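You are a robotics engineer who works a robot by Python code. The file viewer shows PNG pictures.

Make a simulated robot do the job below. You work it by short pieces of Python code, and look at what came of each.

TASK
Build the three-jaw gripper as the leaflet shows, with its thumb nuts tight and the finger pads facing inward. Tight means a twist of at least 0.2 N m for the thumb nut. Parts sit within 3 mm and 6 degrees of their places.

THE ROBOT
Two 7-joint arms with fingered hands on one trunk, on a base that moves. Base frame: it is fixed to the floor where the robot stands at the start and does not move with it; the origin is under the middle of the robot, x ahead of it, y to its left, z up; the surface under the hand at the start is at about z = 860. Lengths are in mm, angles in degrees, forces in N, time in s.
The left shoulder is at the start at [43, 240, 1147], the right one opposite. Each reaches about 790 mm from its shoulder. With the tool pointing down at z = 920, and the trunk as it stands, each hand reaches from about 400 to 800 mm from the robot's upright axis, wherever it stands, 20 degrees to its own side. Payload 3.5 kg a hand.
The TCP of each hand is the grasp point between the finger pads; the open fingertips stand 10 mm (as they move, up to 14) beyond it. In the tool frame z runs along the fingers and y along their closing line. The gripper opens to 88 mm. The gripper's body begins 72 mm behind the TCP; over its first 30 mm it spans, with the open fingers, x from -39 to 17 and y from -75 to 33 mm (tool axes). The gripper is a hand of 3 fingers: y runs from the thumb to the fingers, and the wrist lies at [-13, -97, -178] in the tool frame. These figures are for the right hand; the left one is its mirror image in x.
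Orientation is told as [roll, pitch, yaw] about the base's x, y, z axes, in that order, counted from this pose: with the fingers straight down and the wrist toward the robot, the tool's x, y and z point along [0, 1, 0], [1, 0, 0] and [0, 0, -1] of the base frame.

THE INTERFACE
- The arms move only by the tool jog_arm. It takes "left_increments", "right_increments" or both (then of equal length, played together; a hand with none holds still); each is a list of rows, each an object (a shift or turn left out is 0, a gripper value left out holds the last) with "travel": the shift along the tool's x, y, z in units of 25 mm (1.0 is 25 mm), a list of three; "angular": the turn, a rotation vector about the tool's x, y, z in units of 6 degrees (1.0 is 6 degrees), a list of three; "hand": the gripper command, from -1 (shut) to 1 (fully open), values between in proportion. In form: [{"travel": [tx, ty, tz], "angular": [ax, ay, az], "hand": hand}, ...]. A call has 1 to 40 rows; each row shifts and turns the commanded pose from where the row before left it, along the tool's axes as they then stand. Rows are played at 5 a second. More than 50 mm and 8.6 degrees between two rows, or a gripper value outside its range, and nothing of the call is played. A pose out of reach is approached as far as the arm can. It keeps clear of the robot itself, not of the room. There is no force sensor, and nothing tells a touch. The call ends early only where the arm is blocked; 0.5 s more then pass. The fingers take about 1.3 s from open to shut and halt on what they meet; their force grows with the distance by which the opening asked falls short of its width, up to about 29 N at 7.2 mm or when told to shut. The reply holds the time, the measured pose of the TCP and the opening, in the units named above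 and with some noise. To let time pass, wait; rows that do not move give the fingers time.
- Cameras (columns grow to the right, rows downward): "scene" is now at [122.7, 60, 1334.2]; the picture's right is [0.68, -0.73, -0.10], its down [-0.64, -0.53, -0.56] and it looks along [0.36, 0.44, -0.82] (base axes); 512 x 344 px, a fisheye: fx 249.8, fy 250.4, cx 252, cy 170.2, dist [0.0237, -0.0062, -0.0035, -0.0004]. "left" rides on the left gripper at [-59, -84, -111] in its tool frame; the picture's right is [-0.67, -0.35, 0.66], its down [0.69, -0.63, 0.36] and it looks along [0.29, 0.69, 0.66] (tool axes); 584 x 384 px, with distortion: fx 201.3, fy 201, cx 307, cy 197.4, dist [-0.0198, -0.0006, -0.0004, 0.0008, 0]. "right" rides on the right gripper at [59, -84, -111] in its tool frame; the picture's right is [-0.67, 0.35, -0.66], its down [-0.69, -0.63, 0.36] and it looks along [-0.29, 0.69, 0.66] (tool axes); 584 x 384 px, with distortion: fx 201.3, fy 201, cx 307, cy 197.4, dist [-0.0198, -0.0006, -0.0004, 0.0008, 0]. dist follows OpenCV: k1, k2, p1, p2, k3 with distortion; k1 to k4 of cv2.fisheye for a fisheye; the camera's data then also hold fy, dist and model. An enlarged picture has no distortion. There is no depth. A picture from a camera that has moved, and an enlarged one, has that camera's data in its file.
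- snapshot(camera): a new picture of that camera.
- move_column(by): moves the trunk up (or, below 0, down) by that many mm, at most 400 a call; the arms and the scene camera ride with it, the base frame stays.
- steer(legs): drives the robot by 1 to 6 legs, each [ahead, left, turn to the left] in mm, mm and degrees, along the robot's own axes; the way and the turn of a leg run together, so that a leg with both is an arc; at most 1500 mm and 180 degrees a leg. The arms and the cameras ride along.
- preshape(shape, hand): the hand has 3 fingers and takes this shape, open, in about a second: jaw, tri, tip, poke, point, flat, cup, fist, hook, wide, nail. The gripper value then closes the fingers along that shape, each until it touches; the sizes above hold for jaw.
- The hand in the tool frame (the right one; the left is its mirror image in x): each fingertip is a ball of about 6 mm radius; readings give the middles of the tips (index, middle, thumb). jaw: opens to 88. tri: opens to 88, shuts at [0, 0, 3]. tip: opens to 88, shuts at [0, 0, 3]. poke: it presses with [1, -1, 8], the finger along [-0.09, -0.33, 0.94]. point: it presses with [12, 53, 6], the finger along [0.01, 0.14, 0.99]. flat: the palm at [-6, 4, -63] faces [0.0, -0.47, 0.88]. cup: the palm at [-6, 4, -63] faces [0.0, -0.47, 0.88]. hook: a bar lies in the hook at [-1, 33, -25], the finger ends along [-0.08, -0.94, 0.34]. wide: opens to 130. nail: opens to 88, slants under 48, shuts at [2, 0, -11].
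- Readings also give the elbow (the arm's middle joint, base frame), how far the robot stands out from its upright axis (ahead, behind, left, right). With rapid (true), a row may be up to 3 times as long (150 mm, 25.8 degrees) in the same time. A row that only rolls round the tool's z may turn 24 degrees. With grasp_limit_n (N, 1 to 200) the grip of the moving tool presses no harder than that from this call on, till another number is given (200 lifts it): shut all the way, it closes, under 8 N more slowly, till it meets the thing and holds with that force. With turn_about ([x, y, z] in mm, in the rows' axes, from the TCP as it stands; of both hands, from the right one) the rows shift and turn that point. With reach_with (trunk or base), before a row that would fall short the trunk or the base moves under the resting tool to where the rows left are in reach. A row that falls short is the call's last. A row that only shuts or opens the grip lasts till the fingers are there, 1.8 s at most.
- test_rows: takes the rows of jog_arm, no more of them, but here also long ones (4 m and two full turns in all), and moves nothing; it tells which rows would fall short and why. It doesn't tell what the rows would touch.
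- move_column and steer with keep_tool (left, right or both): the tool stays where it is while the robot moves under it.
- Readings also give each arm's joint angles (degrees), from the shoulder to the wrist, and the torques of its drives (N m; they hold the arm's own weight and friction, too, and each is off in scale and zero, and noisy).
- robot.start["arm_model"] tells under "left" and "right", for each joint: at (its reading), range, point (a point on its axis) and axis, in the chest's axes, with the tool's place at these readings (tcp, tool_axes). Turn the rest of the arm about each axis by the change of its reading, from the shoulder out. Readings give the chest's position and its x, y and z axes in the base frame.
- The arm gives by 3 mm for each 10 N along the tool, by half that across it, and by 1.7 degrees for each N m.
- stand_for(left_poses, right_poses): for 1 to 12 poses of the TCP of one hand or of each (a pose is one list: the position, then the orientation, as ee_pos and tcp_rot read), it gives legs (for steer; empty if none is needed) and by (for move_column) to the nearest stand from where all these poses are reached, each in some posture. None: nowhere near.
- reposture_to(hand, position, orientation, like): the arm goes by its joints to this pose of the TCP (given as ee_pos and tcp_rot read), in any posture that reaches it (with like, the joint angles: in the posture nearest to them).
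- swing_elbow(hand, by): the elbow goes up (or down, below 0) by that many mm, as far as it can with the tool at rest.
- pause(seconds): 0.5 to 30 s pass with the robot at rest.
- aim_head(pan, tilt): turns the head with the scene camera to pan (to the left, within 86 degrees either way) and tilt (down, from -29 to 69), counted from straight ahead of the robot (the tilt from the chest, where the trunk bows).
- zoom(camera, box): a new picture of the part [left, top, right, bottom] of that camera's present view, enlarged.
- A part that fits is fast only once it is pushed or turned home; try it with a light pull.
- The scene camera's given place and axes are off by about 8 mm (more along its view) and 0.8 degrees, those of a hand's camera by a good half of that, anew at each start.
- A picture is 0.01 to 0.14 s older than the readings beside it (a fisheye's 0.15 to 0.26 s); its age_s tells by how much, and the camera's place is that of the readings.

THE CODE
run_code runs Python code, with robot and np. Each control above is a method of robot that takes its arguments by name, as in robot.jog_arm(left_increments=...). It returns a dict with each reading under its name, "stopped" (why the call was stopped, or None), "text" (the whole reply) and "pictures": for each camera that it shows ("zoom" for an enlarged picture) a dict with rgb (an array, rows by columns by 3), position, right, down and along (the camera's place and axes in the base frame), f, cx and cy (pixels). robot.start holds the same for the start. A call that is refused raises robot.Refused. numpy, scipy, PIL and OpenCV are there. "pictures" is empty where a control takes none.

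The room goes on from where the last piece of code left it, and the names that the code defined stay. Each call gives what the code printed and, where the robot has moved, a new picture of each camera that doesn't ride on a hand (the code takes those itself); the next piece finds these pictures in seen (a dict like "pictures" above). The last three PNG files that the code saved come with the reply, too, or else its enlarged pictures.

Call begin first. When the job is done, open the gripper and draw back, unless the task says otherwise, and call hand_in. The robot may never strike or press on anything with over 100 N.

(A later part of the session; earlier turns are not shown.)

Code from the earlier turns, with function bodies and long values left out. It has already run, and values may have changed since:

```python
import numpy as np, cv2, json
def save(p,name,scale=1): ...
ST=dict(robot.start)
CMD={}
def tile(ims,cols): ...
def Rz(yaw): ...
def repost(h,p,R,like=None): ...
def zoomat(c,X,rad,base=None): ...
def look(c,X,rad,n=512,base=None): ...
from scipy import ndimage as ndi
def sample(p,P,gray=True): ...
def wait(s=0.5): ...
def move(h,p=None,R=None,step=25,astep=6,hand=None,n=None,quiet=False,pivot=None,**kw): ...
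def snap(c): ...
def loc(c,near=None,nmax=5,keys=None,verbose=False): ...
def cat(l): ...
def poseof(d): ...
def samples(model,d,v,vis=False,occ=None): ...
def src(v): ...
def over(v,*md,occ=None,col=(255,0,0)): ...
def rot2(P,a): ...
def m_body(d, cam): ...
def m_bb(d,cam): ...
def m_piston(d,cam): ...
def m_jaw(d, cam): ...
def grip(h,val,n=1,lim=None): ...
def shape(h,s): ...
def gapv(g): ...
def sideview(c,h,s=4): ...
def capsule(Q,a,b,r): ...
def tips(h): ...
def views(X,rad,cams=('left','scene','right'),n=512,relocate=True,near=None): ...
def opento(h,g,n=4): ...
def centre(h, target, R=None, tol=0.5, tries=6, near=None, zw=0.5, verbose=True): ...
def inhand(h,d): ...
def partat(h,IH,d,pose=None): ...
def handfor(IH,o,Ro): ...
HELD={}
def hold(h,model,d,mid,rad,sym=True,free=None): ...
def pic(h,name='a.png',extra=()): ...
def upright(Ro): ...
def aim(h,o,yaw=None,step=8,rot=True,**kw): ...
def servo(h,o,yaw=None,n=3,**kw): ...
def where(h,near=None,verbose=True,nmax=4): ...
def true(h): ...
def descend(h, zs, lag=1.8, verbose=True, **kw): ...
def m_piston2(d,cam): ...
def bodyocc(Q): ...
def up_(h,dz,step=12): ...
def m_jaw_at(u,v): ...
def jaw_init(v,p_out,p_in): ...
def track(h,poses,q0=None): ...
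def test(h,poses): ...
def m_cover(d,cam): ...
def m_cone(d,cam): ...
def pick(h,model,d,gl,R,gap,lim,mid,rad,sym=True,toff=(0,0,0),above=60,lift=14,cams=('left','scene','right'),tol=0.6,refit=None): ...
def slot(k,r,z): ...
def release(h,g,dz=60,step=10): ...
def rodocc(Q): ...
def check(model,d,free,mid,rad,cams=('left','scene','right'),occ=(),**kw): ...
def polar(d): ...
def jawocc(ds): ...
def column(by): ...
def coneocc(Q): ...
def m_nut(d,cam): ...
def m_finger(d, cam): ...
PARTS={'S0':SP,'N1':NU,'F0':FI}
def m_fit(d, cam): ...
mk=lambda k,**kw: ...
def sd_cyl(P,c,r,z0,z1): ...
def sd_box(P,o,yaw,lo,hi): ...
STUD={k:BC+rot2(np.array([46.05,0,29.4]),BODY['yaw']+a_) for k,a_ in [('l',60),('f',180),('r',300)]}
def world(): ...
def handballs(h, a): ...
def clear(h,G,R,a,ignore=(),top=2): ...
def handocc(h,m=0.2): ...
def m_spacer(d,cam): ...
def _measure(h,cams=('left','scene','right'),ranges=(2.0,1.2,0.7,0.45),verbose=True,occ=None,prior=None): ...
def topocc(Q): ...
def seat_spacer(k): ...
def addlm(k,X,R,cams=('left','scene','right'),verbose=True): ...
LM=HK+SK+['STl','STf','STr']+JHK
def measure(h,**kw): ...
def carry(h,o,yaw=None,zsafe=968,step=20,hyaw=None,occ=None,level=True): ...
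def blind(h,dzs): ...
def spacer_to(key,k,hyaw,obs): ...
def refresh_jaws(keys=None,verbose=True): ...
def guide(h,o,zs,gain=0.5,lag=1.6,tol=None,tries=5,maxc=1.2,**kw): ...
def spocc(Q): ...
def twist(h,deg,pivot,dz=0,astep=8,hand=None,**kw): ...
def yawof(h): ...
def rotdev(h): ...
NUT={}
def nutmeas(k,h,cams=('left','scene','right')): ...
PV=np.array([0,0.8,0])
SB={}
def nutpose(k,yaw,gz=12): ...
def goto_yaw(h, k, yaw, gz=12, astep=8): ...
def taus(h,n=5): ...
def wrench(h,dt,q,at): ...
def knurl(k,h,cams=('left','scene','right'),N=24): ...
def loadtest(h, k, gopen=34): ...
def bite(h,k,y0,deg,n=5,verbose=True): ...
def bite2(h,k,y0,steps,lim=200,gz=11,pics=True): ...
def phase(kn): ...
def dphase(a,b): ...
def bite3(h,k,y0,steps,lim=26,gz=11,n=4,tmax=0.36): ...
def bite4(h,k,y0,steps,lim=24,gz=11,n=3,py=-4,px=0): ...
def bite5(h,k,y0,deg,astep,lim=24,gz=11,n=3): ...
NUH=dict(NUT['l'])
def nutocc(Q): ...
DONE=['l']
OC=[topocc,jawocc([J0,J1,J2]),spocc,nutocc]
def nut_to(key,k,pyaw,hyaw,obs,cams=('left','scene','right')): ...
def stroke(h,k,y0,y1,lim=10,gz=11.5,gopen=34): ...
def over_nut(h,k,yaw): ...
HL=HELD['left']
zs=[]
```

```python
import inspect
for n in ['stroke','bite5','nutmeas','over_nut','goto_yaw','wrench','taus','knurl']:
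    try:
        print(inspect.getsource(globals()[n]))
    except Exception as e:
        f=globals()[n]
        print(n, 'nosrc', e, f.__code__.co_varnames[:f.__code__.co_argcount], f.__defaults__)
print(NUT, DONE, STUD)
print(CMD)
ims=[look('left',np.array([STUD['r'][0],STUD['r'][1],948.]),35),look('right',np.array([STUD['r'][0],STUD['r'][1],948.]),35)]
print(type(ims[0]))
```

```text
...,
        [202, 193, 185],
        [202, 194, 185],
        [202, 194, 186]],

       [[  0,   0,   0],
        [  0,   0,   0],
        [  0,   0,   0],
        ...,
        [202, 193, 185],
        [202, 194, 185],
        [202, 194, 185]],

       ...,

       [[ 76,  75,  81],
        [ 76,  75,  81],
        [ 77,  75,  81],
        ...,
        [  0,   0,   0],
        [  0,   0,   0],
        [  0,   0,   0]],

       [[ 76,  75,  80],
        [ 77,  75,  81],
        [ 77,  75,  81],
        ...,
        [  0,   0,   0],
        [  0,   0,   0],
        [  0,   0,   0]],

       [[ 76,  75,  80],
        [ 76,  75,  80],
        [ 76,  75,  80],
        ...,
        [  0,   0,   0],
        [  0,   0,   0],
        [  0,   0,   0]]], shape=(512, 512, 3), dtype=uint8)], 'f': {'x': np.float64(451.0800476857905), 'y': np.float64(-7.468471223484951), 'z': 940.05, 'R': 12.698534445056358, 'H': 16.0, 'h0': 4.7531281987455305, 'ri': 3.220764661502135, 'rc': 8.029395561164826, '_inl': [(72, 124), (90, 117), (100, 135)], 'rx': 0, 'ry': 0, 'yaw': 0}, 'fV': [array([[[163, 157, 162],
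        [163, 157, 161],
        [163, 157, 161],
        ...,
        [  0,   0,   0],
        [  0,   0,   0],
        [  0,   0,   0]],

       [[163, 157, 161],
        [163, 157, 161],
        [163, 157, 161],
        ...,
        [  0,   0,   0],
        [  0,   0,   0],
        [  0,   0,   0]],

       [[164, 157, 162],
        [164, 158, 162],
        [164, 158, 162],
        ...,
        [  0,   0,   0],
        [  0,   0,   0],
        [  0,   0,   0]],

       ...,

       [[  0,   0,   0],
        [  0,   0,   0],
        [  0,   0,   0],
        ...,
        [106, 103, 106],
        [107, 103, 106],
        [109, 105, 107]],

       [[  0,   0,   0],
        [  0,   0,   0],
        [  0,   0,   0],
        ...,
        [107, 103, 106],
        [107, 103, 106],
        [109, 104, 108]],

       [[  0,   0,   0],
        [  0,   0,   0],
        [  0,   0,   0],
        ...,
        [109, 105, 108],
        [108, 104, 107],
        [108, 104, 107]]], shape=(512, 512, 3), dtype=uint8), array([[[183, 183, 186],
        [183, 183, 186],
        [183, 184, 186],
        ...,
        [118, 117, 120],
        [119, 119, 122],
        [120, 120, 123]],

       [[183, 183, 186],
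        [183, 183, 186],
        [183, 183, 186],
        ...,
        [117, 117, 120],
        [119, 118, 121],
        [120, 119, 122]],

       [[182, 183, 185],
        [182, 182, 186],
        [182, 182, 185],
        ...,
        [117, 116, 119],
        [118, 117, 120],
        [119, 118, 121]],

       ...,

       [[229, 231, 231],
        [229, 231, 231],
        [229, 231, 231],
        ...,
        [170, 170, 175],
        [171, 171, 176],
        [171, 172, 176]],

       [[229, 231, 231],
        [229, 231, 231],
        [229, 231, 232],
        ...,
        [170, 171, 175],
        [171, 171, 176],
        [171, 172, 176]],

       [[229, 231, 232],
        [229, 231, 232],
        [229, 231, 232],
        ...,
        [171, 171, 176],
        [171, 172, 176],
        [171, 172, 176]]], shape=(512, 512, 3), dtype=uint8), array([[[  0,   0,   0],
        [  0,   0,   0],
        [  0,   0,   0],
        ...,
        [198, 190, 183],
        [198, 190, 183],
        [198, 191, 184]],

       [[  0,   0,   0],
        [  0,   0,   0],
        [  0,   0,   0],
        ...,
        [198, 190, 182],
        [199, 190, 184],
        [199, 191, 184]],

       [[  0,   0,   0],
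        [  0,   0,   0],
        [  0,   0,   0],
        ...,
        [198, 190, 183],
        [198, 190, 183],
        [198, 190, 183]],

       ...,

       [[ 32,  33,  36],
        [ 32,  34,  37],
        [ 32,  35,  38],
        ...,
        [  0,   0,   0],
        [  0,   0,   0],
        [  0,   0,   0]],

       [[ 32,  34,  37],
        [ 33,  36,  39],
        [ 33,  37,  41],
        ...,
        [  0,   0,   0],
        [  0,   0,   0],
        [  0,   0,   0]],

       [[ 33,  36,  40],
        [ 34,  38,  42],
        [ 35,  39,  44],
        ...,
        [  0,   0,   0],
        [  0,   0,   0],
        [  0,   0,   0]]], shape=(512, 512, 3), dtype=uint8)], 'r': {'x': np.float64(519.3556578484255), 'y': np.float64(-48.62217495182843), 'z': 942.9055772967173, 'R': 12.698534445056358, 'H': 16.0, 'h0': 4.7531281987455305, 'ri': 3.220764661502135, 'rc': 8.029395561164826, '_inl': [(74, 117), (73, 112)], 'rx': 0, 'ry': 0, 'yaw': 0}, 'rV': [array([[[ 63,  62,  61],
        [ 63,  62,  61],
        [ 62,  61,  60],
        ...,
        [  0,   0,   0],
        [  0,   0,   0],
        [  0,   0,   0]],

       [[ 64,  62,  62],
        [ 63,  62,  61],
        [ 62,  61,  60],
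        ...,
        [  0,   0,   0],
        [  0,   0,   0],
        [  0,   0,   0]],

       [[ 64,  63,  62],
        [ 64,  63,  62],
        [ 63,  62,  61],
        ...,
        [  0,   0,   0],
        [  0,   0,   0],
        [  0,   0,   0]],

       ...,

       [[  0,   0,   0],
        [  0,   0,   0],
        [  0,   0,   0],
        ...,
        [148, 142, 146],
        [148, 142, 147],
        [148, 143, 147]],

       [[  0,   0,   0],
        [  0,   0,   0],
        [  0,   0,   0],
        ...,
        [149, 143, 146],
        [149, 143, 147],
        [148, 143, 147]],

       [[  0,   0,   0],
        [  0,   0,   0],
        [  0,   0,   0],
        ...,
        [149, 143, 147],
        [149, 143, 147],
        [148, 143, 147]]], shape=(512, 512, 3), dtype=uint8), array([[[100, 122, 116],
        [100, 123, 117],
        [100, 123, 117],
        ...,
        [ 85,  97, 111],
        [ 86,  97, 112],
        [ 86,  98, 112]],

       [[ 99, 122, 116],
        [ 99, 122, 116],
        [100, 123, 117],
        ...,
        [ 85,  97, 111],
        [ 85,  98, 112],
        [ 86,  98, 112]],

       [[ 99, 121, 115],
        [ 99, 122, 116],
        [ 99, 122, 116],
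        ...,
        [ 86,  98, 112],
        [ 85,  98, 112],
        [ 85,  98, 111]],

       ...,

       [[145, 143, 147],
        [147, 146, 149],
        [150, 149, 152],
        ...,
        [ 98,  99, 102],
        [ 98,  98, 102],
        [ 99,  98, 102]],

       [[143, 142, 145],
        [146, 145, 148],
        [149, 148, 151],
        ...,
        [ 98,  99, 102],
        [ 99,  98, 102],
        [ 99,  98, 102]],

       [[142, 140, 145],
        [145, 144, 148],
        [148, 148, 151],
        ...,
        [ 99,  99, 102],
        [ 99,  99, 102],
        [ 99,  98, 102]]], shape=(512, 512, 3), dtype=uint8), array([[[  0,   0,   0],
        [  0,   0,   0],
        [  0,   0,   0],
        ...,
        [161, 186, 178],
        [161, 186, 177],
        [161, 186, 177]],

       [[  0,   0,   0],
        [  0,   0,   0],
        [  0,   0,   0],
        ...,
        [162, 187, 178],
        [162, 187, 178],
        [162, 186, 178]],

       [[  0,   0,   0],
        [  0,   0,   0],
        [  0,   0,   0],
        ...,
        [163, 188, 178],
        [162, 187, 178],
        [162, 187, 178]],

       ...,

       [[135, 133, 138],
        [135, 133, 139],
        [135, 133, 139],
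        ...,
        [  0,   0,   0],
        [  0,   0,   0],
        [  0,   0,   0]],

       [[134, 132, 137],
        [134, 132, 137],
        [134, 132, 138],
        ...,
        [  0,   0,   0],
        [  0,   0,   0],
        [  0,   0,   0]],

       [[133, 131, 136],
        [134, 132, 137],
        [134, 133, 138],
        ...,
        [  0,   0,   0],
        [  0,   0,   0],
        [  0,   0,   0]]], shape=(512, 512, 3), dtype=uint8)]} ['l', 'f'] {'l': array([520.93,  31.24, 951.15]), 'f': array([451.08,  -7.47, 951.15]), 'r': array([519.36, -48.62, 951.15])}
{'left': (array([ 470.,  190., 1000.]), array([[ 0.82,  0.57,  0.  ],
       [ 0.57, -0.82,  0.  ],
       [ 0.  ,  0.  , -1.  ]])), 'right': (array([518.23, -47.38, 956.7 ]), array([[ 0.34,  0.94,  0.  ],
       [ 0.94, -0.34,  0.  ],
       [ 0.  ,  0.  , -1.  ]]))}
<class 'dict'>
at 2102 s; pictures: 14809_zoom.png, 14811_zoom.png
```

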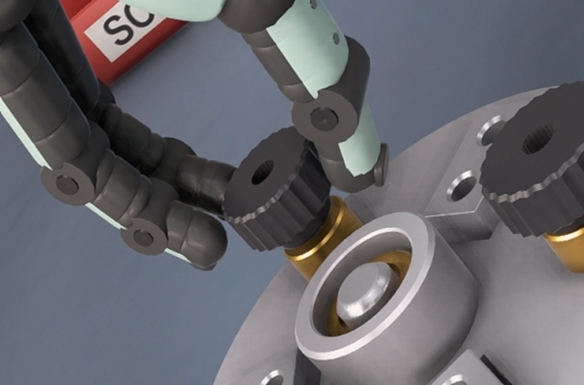

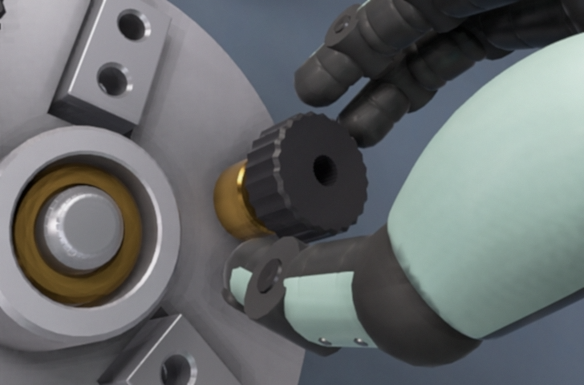

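```python
import types
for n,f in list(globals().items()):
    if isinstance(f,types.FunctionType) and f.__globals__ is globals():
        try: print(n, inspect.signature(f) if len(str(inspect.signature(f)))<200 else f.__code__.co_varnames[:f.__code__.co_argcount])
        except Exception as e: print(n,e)
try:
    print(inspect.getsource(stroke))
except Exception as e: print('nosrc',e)
save(tile([ims[0]['rgb'],ims[1]['rgb']]),'a.png') if False else None
```

```text
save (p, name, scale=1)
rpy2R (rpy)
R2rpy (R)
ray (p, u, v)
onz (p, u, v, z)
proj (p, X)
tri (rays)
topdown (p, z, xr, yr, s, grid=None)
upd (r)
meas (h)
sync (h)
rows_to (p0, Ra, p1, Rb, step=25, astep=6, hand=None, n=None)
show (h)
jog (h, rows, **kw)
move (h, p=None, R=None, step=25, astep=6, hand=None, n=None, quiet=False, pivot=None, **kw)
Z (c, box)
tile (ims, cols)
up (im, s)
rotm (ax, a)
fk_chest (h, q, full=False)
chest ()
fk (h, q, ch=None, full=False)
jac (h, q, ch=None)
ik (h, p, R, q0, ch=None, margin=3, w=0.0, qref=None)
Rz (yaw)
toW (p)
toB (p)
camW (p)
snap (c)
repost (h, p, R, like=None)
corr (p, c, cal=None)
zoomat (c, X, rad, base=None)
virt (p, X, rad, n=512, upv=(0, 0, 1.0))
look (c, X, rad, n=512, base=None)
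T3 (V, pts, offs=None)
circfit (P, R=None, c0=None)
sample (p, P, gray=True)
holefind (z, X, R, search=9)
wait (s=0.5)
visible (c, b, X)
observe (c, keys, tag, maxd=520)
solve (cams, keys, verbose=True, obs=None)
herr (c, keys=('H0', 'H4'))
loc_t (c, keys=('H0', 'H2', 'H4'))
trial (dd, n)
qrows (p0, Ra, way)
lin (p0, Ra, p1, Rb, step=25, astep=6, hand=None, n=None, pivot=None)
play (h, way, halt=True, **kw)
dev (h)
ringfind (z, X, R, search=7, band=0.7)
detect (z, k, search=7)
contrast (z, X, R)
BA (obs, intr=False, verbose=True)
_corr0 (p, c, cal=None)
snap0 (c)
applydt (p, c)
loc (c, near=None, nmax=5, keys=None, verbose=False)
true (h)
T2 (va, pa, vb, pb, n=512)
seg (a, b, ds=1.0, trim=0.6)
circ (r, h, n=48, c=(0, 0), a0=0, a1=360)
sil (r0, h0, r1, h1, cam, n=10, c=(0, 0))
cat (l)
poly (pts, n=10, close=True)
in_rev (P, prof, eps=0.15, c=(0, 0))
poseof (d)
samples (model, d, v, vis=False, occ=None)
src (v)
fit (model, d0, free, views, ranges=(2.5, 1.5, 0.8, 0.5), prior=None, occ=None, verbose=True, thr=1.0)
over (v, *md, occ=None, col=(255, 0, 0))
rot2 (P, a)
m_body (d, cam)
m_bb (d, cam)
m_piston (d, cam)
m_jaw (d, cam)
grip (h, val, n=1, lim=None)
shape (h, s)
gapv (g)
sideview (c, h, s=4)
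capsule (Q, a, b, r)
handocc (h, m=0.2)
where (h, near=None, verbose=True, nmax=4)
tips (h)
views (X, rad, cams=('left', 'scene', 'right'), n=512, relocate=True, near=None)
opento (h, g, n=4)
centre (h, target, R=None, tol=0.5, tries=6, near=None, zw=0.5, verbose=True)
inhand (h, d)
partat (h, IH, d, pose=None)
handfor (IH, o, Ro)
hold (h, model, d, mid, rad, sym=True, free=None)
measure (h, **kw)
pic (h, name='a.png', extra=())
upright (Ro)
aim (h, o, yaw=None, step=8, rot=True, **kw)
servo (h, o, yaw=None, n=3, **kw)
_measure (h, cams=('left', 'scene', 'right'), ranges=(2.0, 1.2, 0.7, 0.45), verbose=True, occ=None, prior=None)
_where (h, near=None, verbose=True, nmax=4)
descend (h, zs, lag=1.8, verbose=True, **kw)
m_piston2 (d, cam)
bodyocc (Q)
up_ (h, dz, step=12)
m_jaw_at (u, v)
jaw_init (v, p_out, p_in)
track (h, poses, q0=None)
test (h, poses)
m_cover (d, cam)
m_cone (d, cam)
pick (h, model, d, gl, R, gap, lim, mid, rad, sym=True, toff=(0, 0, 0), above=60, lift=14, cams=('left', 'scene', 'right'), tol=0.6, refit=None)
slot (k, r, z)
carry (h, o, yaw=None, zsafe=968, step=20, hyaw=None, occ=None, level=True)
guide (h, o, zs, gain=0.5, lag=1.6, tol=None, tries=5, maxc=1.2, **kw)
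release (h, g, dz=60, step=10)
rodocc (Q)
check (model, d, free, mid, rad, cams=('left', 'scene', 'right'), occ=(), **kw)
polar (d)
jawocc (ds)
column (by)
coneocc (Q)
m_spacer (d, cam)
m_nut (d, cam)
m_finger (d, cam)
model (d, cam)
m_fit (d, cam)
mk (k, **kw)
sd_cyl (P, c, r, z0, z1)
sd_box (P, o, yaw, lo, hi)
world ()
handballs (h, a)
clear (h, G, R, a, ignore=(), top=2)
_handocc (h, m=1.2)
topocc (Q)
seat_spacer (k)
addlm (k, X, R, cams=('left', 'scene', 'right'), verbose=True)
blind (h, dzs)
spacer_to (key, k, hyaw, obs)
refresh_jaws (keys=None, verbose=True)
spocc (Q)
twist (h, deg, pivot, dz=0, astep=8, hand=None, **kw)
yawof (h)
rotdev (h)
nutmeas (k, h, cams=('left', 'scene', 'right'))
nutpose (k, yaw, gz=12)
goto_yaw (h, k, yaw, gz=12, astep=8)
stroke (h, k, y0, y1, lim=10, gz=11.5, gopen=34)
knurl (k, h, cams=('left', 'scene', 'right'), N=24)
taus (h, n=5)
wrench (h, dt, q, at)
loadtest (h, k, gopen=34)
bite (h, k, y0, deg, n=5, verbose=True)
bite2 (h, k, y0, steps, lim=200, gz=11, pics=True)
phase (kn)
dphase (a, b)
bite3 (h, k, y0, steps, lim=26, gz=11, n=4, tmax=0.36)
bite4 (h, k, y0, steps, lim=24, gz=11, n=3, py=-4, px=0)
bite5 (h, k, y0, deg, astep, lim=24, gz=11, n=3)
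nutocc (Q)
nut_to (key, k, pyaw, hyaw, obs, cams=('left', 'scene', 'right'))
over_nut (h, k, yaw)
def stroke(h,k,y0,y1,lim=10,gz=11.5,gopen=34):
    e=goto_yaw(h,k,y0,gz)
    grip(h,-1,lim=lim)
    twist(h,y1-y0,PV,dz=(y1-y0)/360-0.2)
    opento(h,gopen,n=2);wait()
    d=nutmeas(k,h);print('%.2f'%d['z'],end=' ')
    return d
at 2102 s; pictures: none, as the robot has not moved
```

```python
for i in range(5):
    d=stroke('right','r',70,-20)
print()
save(tile(NUT['rV'],3),'a.png')
```

```text
942.65 942.46 941.81 941.87 941.55
at 2153 s; pictures: scene, a.png
```

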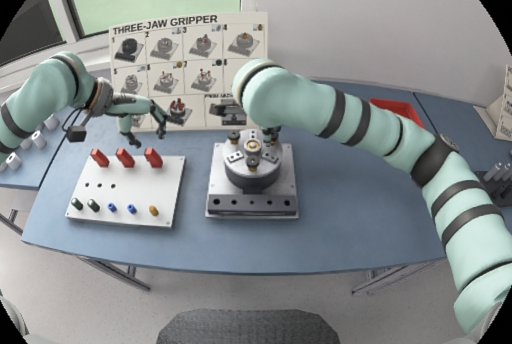

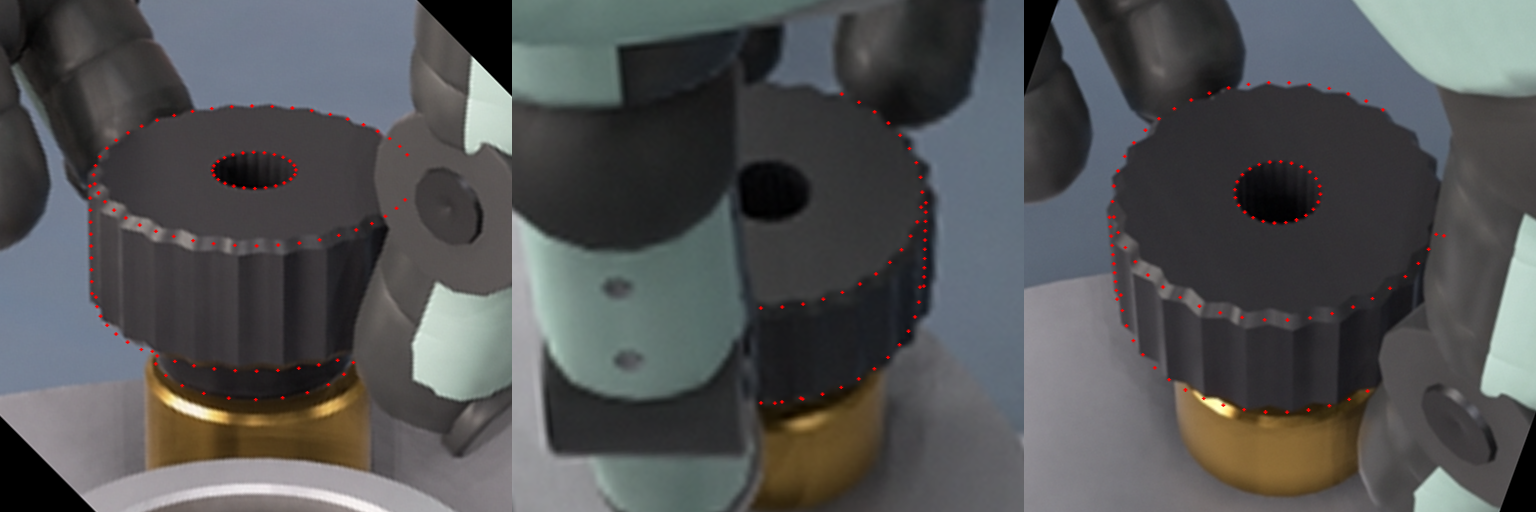

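```python
for i in range(4):
    d=stroke('right','r',70,-20)
    if d['z']<940.45: break
print()
save(tile(NUT['rV'],3),'a.png')
```

```text
941.34 941.10 940.44
at 2182 s; pictures: scene, a.png
```

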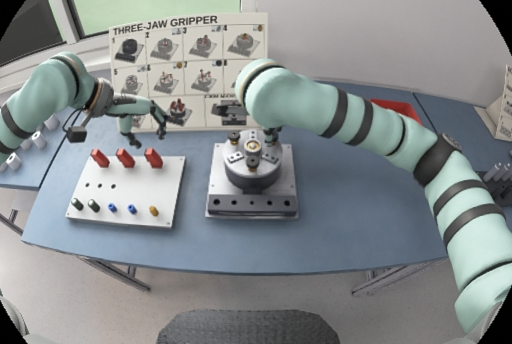

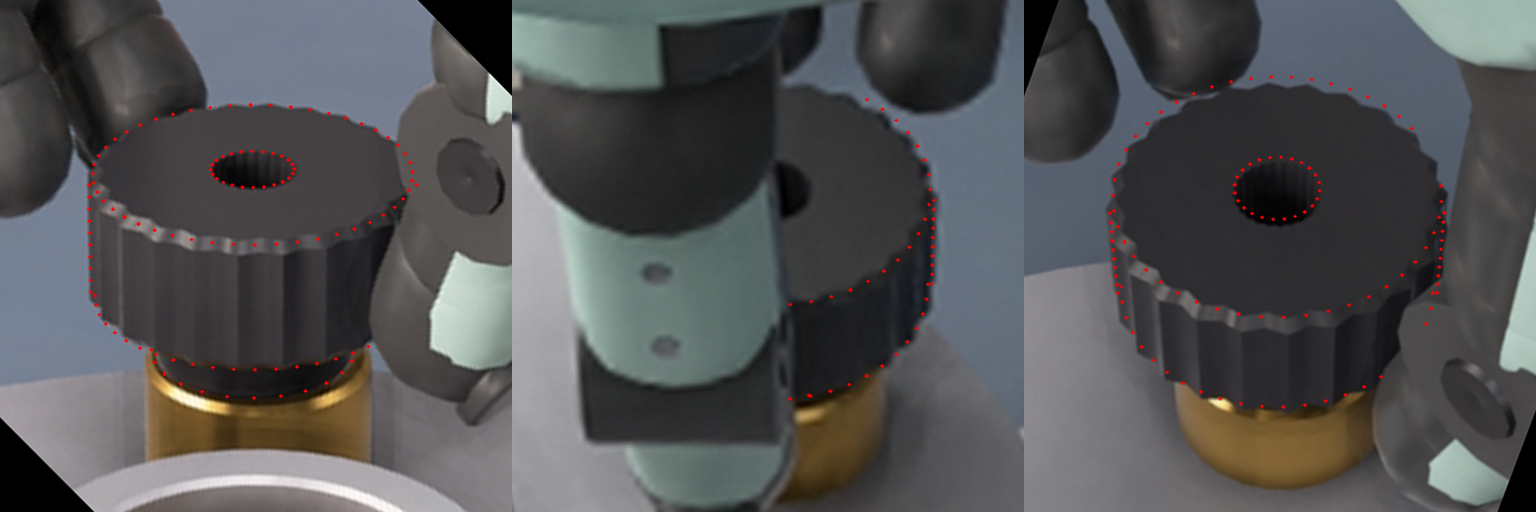

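```python
NUT['r']['z']=940.85
print([round(nutmeas('r','right')['z'],2) for i in range(2)])
for i in range(2):
    d=stroke('right','r',70,-20,gz=11)
print()
print([round(nutmeas('r','right')['z'],2) for i in range(2)])
save(tile(NUT['rV'],3),'a.png')
```

```text
[940.55, 940.83]
940.21 940.43 
[940.39, 940.38]
at 2204 s; pictures: scene, a.png
```

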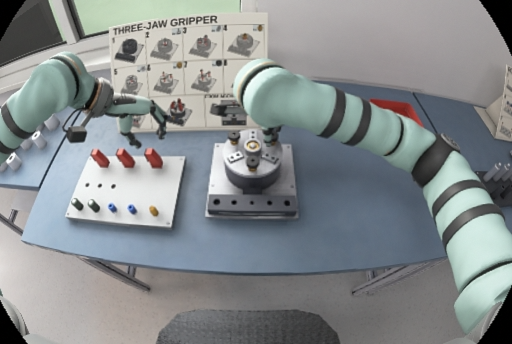

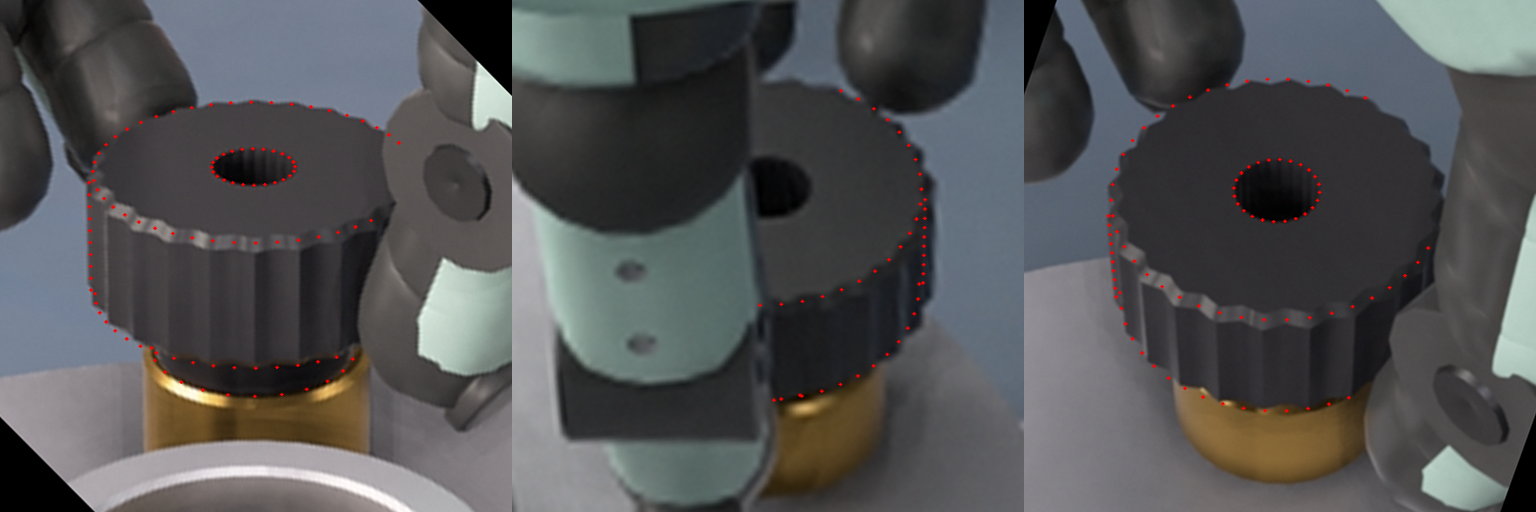

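```python
d=stroke('right','r',70,-20,lim=14,gz=11);print()
NUT['r']['z']=940.05
for i in range(3):
    T,adv,c=bite5('right','r',55,50,8,24,n=4)
print([round(nutmeas('r','right')['z'],2) for i in range(1)]);NUT['r']['z']=940.05
save(tile(NUT['rV'],3),'a.png')
```

```text
939.94 
lim 24 deg 50 @ 8 T 0.02 give -0.05 Ftool [10.09  1.03  0.05] off [6.84 1.35] phase 10.6 -> 2.2  adv -8.4 (mod 15)
lim 24 deg 50 @ 8 T 0.20 give -0.11 Ftool [ -7.38 -11.33  -2.89] off [-2.86 -3.85] phase 4.3 -> 4.9  adv 0.6 (mod 15)
lim 24 deg 50 @ 8 T 0.01 give 0.09 Ftool [ 8.65 -0.89 -1.69] off [ 4.55 -1.03] phase 6.7 -> 4.1  adv -2.6 (mod 15)
[940.1]
at 2260 s; pictures: scene, a.png
```

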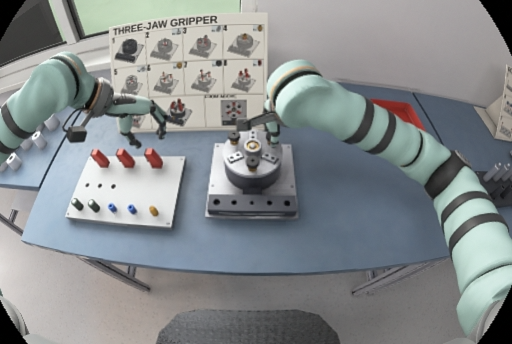

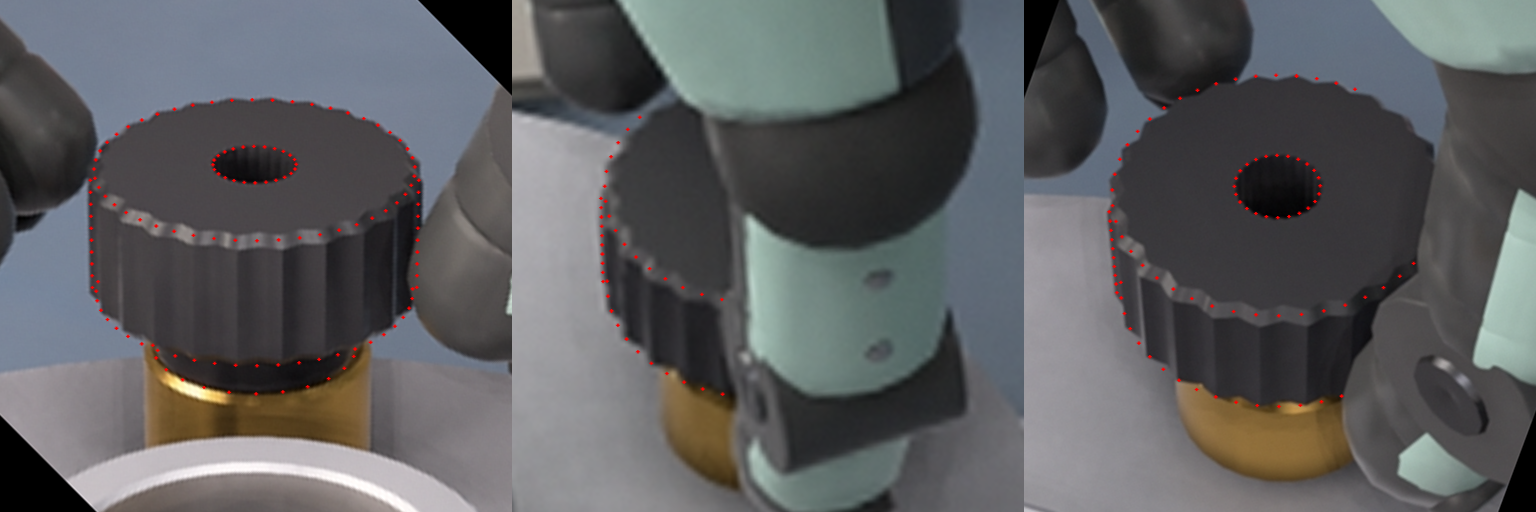

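```python
for y0,deg in [(60,52),(50,47),(45,44)]:
    T,adv,c=bite5('right','r',y0,deg,8,24,n=4)
print([round(nutmeas('r','right')['z'],2) for i in range(1)]);NUT['r']['z']=940.05
save(tile(NUT['rV'],3),'a.png')
```

```text
lim 24 deg 52 @ 8 T 0.08 give -0.10 Ftool [ 6.64  1.27 -1.92] off [7.92 0.33] phase 7.4 -> 5.6  adv -1.8 (mod 15)
lim 24 deg 47 @ 8 T 0.04 give 0.45 Ftool [ 5.94  1.39 -0.74] off [ 3.01 -0.05] phase 7.1 -> 4.8  adv -2.3 (mod 15)
lim 24 deg 44 @ 8 T -0.11 give -0.18 Ftool [10.44 -0.27 -2.16] off [ 8.21 -1.23] phase 5.6 -> 5.8  adv 0.2 (mod 15)
[940.06]
at 2299 s; pictures: scene, a.png
```

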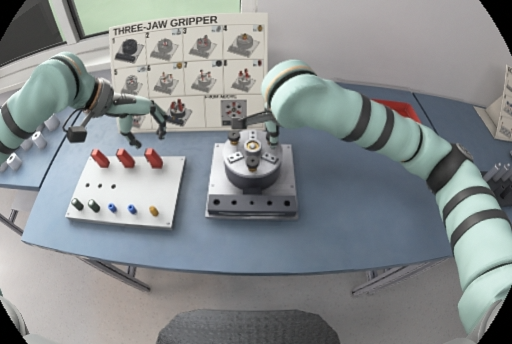

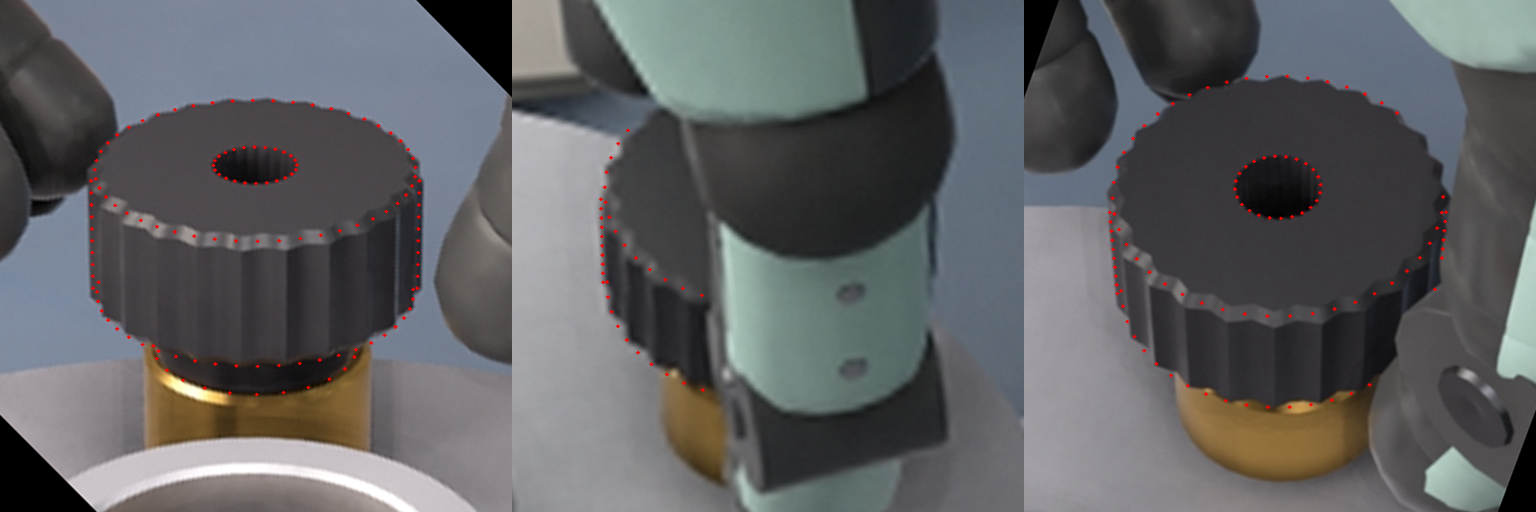

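```python
def ph_obs(k,h,c):
    v=[knurl(k,h,(c,)) for i in range(2)];return phase(sum(v,[])),[x[0][2] for x in v if x]
def bite6(h,k,y0,deg,astep=8,lim=24,px=-2,py=0,gz=11,n=4,obs='left'):
    e=goto_yaw(h,k,y0,gz);ph,q=ph_obs(k,h,obs);p0=CMD[h][0]+CMD[h][1]@PV
    C=np.array([STUD[k][0],STUD[k][1],NUT[k]['z']+gz])
    grip(h,gapv(37));move(h,CMD[h][0]-CMD[h][1]@[px,py,0],quiet=True)
    grip(h,-1,lim=14);grip(h,-1,n=1,lim=lim);wait();p,R=true(h);c0=R.T@(C-p);t0=np.array(ST[h+'_fingertips'])
    twist(h,-deg,[px,py,0],astep=astep);t=taus(h,n);p,R=true(h);c=R.T@(C-p);r=rotdev(h);g=ST[h+'_finger_gap']
    opento(h,40,n=2);B1=taus(h,n+1)[0];r1=rotdev(h)
    move(h,p0-CMD[h][1]@PV,quiet=True);grip(h,gapv(34));goto_yaw(h,k,y0,gz);pn,q2=ph_obs(k,h,obs)
    w=wrench(h,t[0]-B1,t[1],C);adv=(pn-ph+13)%15-13
    print('lim',lim,'deg',deg,'px',px,'T %.2f give %.2f'%(-w[5],(r-r1)[2]),'Ftool',R.T@w[:3],'off0',c0[:2],'off',c[:2],'gap',g,'phase %.1f -> %.1f  adv %.1f (mod 15)'%(ph,pn,adv),q,q2);return -w[5],adv,c
for i in range(3): bite6('right','r',55,50,8,24,px=-2)
print(ST['right_fingertips'])
save(tile(NUT['rV'],3),'a.png')
```

```text
lim 24 deg 50 px -2 T 0.23 give -0.03 Ftool [-3.58 -0.51 -2.22] off0 [-3.58  1.47] off [-5.66 -3.3 ] gap 12.9 phase nan -> nan  adv nan (mod 15) [0.3, 0.3] [0.34, 0.34]
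lim 24 deg 50 px -2 T 0.20 give 0.47 Ftool [ 1.79  0.53 -1.61] off0 [-2.53  0.49] off [0.89 0.47] gap 14.1 phase nan -> nan  adv nan (mod 15) [0.33, 0.34] [0.3, 0.3]
lim 24 deg 50 px -2 T 0.25 give -0.04 Ftool [-11.28 -13.49  -2.24] off0 [-3.77  1.54] off [-6.02 -3.25] gap 7.0 phase nan -> nan  adv nan (mod 15) [0.36, 0.36] [0.41, 0.41]
[[7.2, 23.2, 3.3], [-7.5, 22.8, 2.7], [0.4, -23.1, 2.1]]
at 2352 s; pictures: scene, a.png
```

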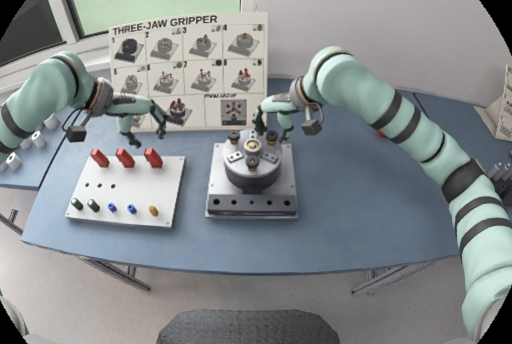

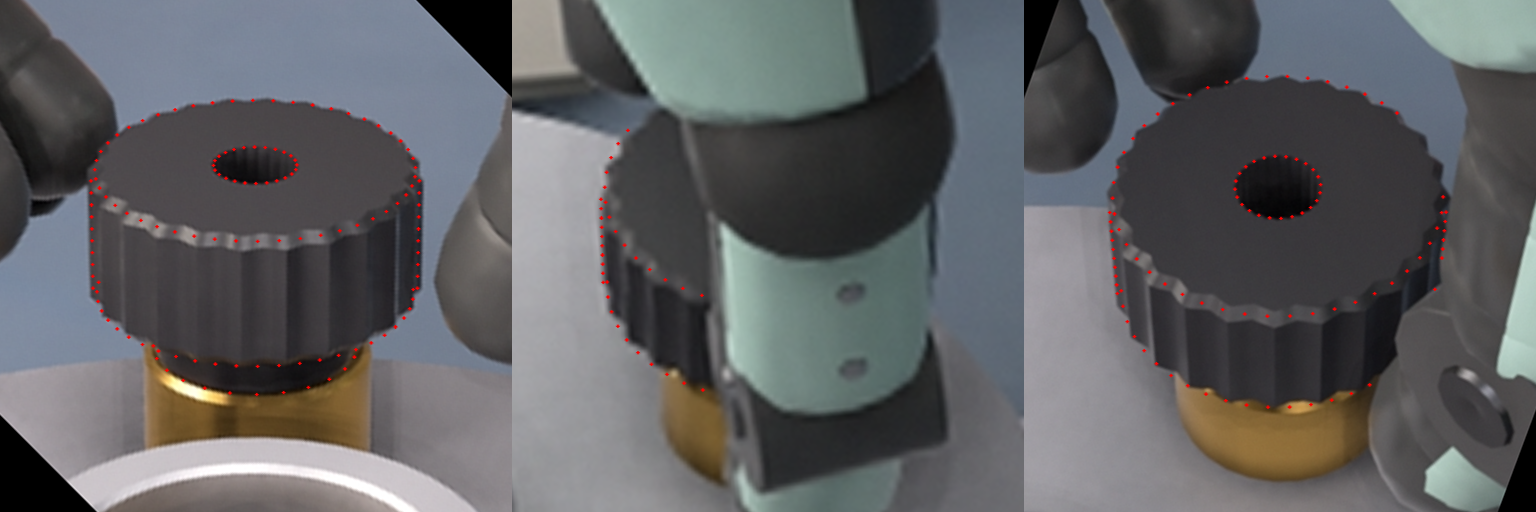

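```python
def sidephase(k,h,c,N=24):
    s=STUD[k];z0=NUT[k]['z'];oc=handocc(h,1.0)
    loc(c,s,nmax=4);z=zoomat(c,np.array([s[0],s[1],z0+10]),18)
    az=np.arctan2(*(z['position']-s)[[1,0]]);th=az+np.radians(np.linspace(-50,50,201));zs=z0+np.linspace(7,14,8)
    P=np.stack([np.tile(s[0]+12.35*np.cos(th),(8,1)),np.tile(s[1]+12.35*np.sin(th),(8,1)),np.tile(zs[:,None],(1,201))],-1)
    D=z['position']-P[4];D/=np.linalg.norm(D,axis=1)[:,None];vis=~oc(P[4][:,None]+D[:,None]*np.arange(0,90,1.5)[None,:,None]).any(1)
    w=ndi.gaussian_filter1d(ndi.binary_erosion(vis,iterations=8).astype(float),6,mode='constant')
    I=np.log(sample(z,P).mean(0)+3);I=I-ndi.gaussian_filter1d(I,14)
    a=(I*w*np.exp(-1j*N*th)).sum();q=abs(a)/np.sqrt((I*I*w).sum()*w.sum()/2+1e-9)
    return float((-np.degrees(np.angle(a))/N)%15),float(q)
def ph_obs(k,h,c):
    v=[(c,)+sidephase(k,h,c) for i in range(2)];return phase(v),[round(x[1],1) for x in v]+[round(v[0][2],2)]
print(ph_obs('r','right','left'),ph_obs('r','right','right'))
for i in range(3): bite6('right','r',55,50,8,25,px=-1.3)
nutmeas('r','right');print(NUT['r']['z']);NUT['r']['z']=940.05
save(tile(NUT['rV'],3),'a.png')
```

```text
(nan, [1.8, 1.8, 0.46]) (nan, [13.1, 13.0, 0.21])
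lim 25 deg 50 px -1.3 T 0.26 give -0.35 Ftool [ -9.22 -16.89   0.76] off0 [-1.62  0.11] off [-3.36 -5.98] gap 0.0 phase nan -> nan  adv nan (mod 15) [2.0, 1.9, 0.48] [1.7, 1.6, 0.53]
lim 25 deg 50 px -1.3 T 0.07 give 0.15 Ftool [ 7.88 -0.8   0.22] off0 [-2.34  0.72] off [ 4.36 -0.54] gap 14.2 phase nan -> nan  adv nan (mod 15) [1.7, 1.6, 0.52] [1.6, 1.6, 0.49]
lim 25 deg 50 px -1.3 T 0.05 give 0.31 Ftool [ 5.49 -0.06 -3.05] off0 [-1.12  0.61] off [2.52 0.62] gap 14.7 phase nan -> nan  adv nan (mod 15) [1.5, 1.5, 0.52] [1.1, 1.1, 0.53]
939.9625677091767
at 2401 s; pictures: scene, a.png
```

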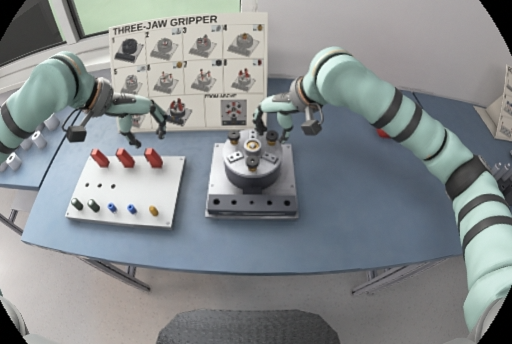

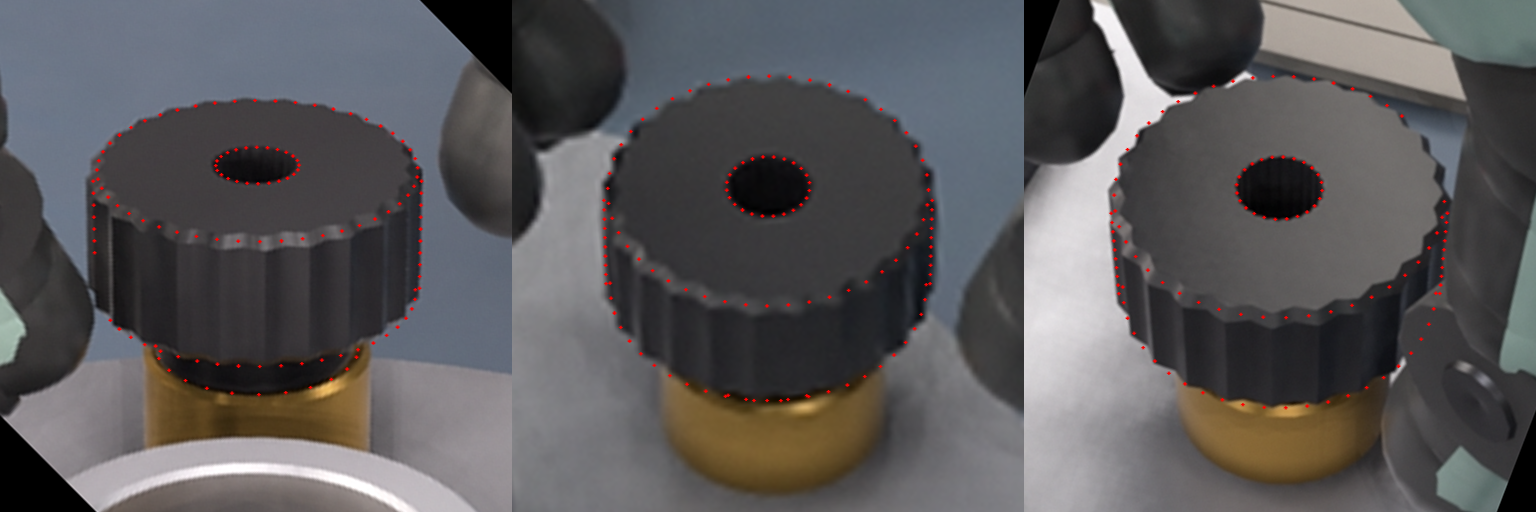

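```python
def ph_obs(k,h,c):
    v=[sidephase(k,h,c) for i in range(2)];return phase([(c,p,1) for p,q in v]),round(v[0][1],2)
for y0,deg,px,lim in [(55,38,-2.2,25),(55,50,-2.2,26),(40,38,-2.2,24),(65,53,-2.5,24)]: bite6('right','r',y0,deg,8,lim,px=px,n=5)
nutmeas('r','right');print(NUT['r']['z']);NUT['r']['z']=940.05
save(tile(NUT['rV'],3),'a.png')
```

```text
lim 25 deg 38 px -2.2 T 0.20 give -0.24 Ftool [ -5.32 -11.13  -0.89] off0 [-1.73  1.51] off [-1.82 -3.67] gap 5.0 phase 1.3 -> 1.5  adv 0.2 (mod 15) 0.49 0.49
lim 26 deg 50 px -2.2 T 0.18 give -0.07 Ftool [ -7.67 -16.55  -0.83] off0 [-3.16  1.99] off [-3.31 -5.72] gap 0.7 phase 1.7 -> 14.5  adv -2.2 (mod 15) 0.49 0.54
lim 24 deg 38 px -2.2 T 0.23 give -0.30 Ftool [-6.34 -9.05 -3.81] off0 [-1.69  0.78] off [-2.28 -4.61] gap 7.8 phase 14.0 -> 12.2  adv -1.8 (mod 15) 0.53 0.51
lim 24 deg 53 px -2.5 T 0.19 give 0.17 Ftool [-13.96 -11.02  -0.87] off0 [-5.21  0.76] off [-6.24 -0.42] gap 3.0 phase 13.3 -> 12.9  adv -0.4 (mod 15) 0.44 0.41
939.9788958312237
at 2475 s; pictures: scene, a.png
```

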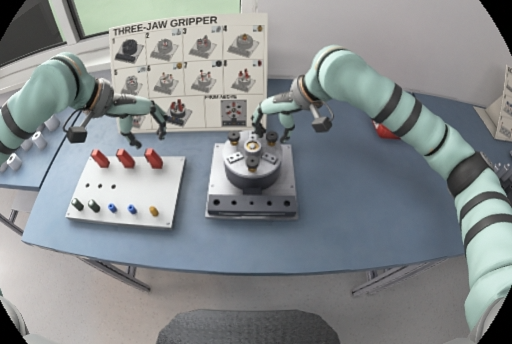

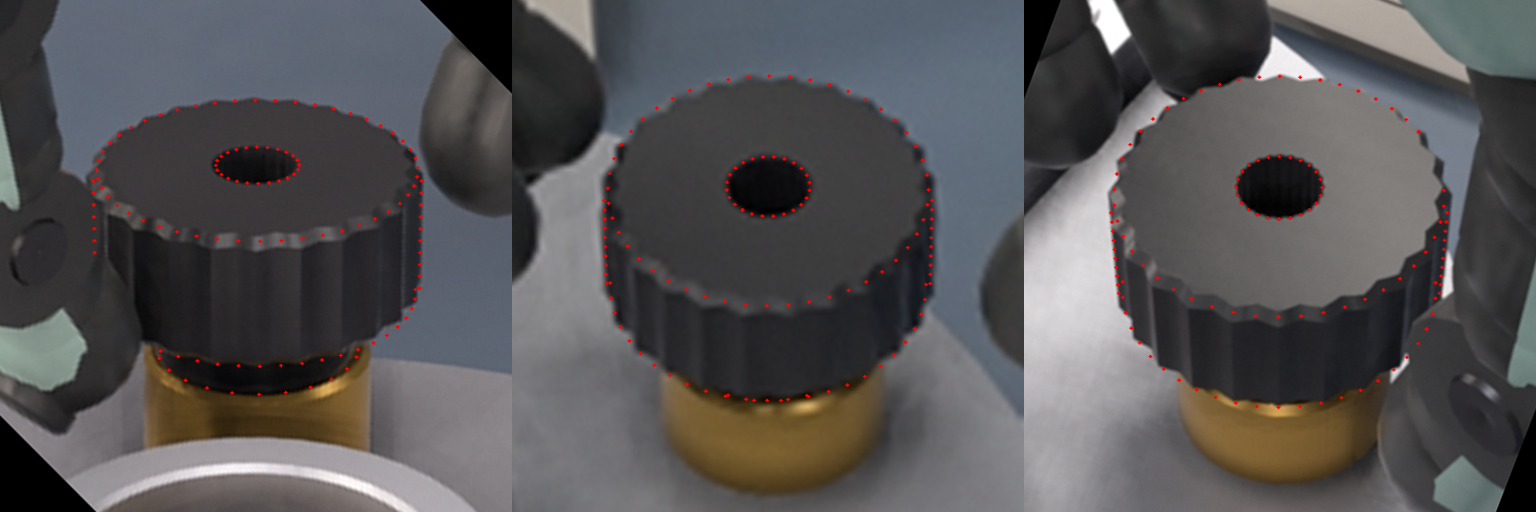

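```python
print({k:len(v) for k,v in SB.items()})
G=np.array([STUD['r'][0],STUD['r'][1],951.05])
print([k for k in PARTS])
for y in range(60,-200,-10):
    print(y,clear('left',G,Rz(y),17,ignore=('studr',)))
```

```text
{('left', 'l'): 53, ('left', 'f'): 45, ('right', 'r'): 57}
['S0', 'N1', 'F0', 'S1', 'S2', 'N0', 'N2', 'F1', 'F2', 'Y', 'B0', 'G0', 'B1', 'G1']
60 [('S1', 7.1), ('boss', 7.9)]
50 [('S1', 7.1), ('boss', 11.2)]
40 [('S1', 7.1), ('cover', 13.7)]
30 [('S1', 7.1), ('cover', 13.7)]
20 [('S1', 7.1), ('cover', 13.7)]
10 [('S1', 7.1), ('cover', 13.7)]
0 [('S1', 7.1), ('cover', 13.7)]
-10 [('S1', 7.1), ('boss', 13.1)]
-20 [('S1', 7.1), ('boss', 10.3)]
-30 [('S1', 7.1), ('boss', 7.8)]
-40 [('boss', 5.9), ('S1', 7.0)]
-50 [('boss', 4.6), ('S1', 7.0)]
-60 [('boss', 4.1), ('S1', 7.0)]
-70 [('boss', 4.4), ('S1', 6.9)]
-80 [('boss', 5.5), ('S1', 6.9)]
-90 [('S1', 6.8), ('boss', 7.3)]
-100 [('S1', 6.8), ('boss', 9.7)]
-110 [('S1', 6.7), ('boss', 12.5)]
-120 [('S1', 6.7), ('cover', 13.7)]
-130 [('S1', 6.7), ('cover', 13.7)]
-140 [('S1', 6.7), ('cover', 13.7)]
-150 [('S1', 6.6), ('cover', 13.7)]
-160 [('S1', 6.6), ('cover', 13.7)]
-170 [('S1', 6.6), ('boss', 11.9)]
-180 [('S1', 6.6), ('boss', 8.7)]
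-190 [('boss', 5.6), ('S1', 6.6)]
at 2475 s; pictures: none, as the robot has not moved
```

```python
up_('right',55)
if 'r' not in DONE: DONE.append('r')
PARTS['N1']=dict(NUH,x=STUD['r'][0],y=STUD['r'][1],z=940.05)
print(test('right',[((490,-190,1010),Rz(55))]))
move('right',(490,-190,1010),Rz(55))
for ys in [(-100,-150),(25,-25),(-20,-70)]:
    ps=[((480,100,1020),Rz((ys[0]-55)/2))]+[(nutpose('r',ys[0],11)[0]+[0,0,50],Rz(ys[0]))]+[nutpose('r',y,11) for y in np.linspace(ys[0],ys[1],3)]
    print(ys,test('left',ps))
save(snap('right')['rgb'],'a.png')
```

```text
every row is in reach
right fingertips at the last pose, as now bent (base frame): [[414.0, 263.0, 1007.0], [428.0, 260.0, 1007.0], [413.0, 216.0, 1008.0]]
right pos [ 489.5 -189.4 1012. ] rot [ 0.1 -0.2 55.3] gap 35.4 q [60, 70, -36, 113, 113, -80, 20] t 2478.4
(-100, -150) every row is in reach
left fingertips at the last pose, as now bent (base frame): [[365.0, 365.0, 950.0], [377.0, 357.0, 951.0], [397.0, 399.0, 951.0]]
(25, -25) every row is in reach
left fingertips at the last pose, as now bent (base frame): [[406.0, 373.0, 950.0], [406.0, 388.0, 951.0], [360.0, 380.0, 951.0]]
(-20, -70) every row is in reach
left fingertips at the last pose, as now bent (base frame): [[394.0, 359.0, 950.0], [405.0, 370.0, 951.0], [367.0, 396.0, 951.0]]
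at 2478 s; pictures: scene, a.png
```

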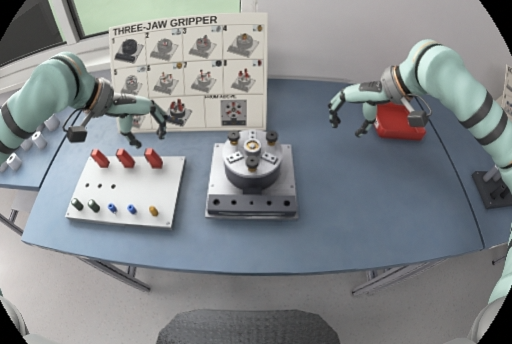

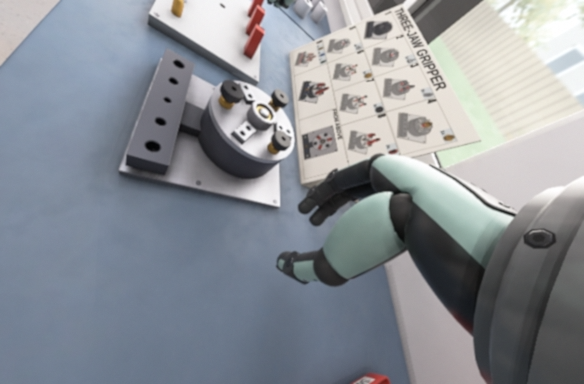

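```python
move('left',(490,90,1020),Rz(-85),quiet=True)
over_nut('left','r',-105)
print(where('left',STUD['r'],False)[0]-CMD['left'][0])
e=goto_yaw('left','r',-105,11);print(e)
print(ph_obs('r','left','right'),ph_obs('r','left','scene'))
bite6('left','r',-105,47,8,24,px=0,n=5,obs='right')
nutmeas('r','left');print(NUT['r']['z']);NUT['r']['z']=940.05
save(tile(NUT['rV'],3),'a.png')
```

```text
[ 1.4  -1.6  -0.25]
[ 0.19 -0.54  0.23]
(11.631883255915557, 0.12) (11.12715521078051, 0.63)
lim 24 deg 47 px 0 T 0.28 give 0.36 Ftool [ 7.62 -5.04 -2.47] off0 [-0.17  1.98] off [2.2  4.18] gap 16.1 phase 13.2 -> 12.7  adv -0.5 (mod 15) 0.3 0.08
939.8427848171178
at 2506 s; pictures: scene, a.png
```

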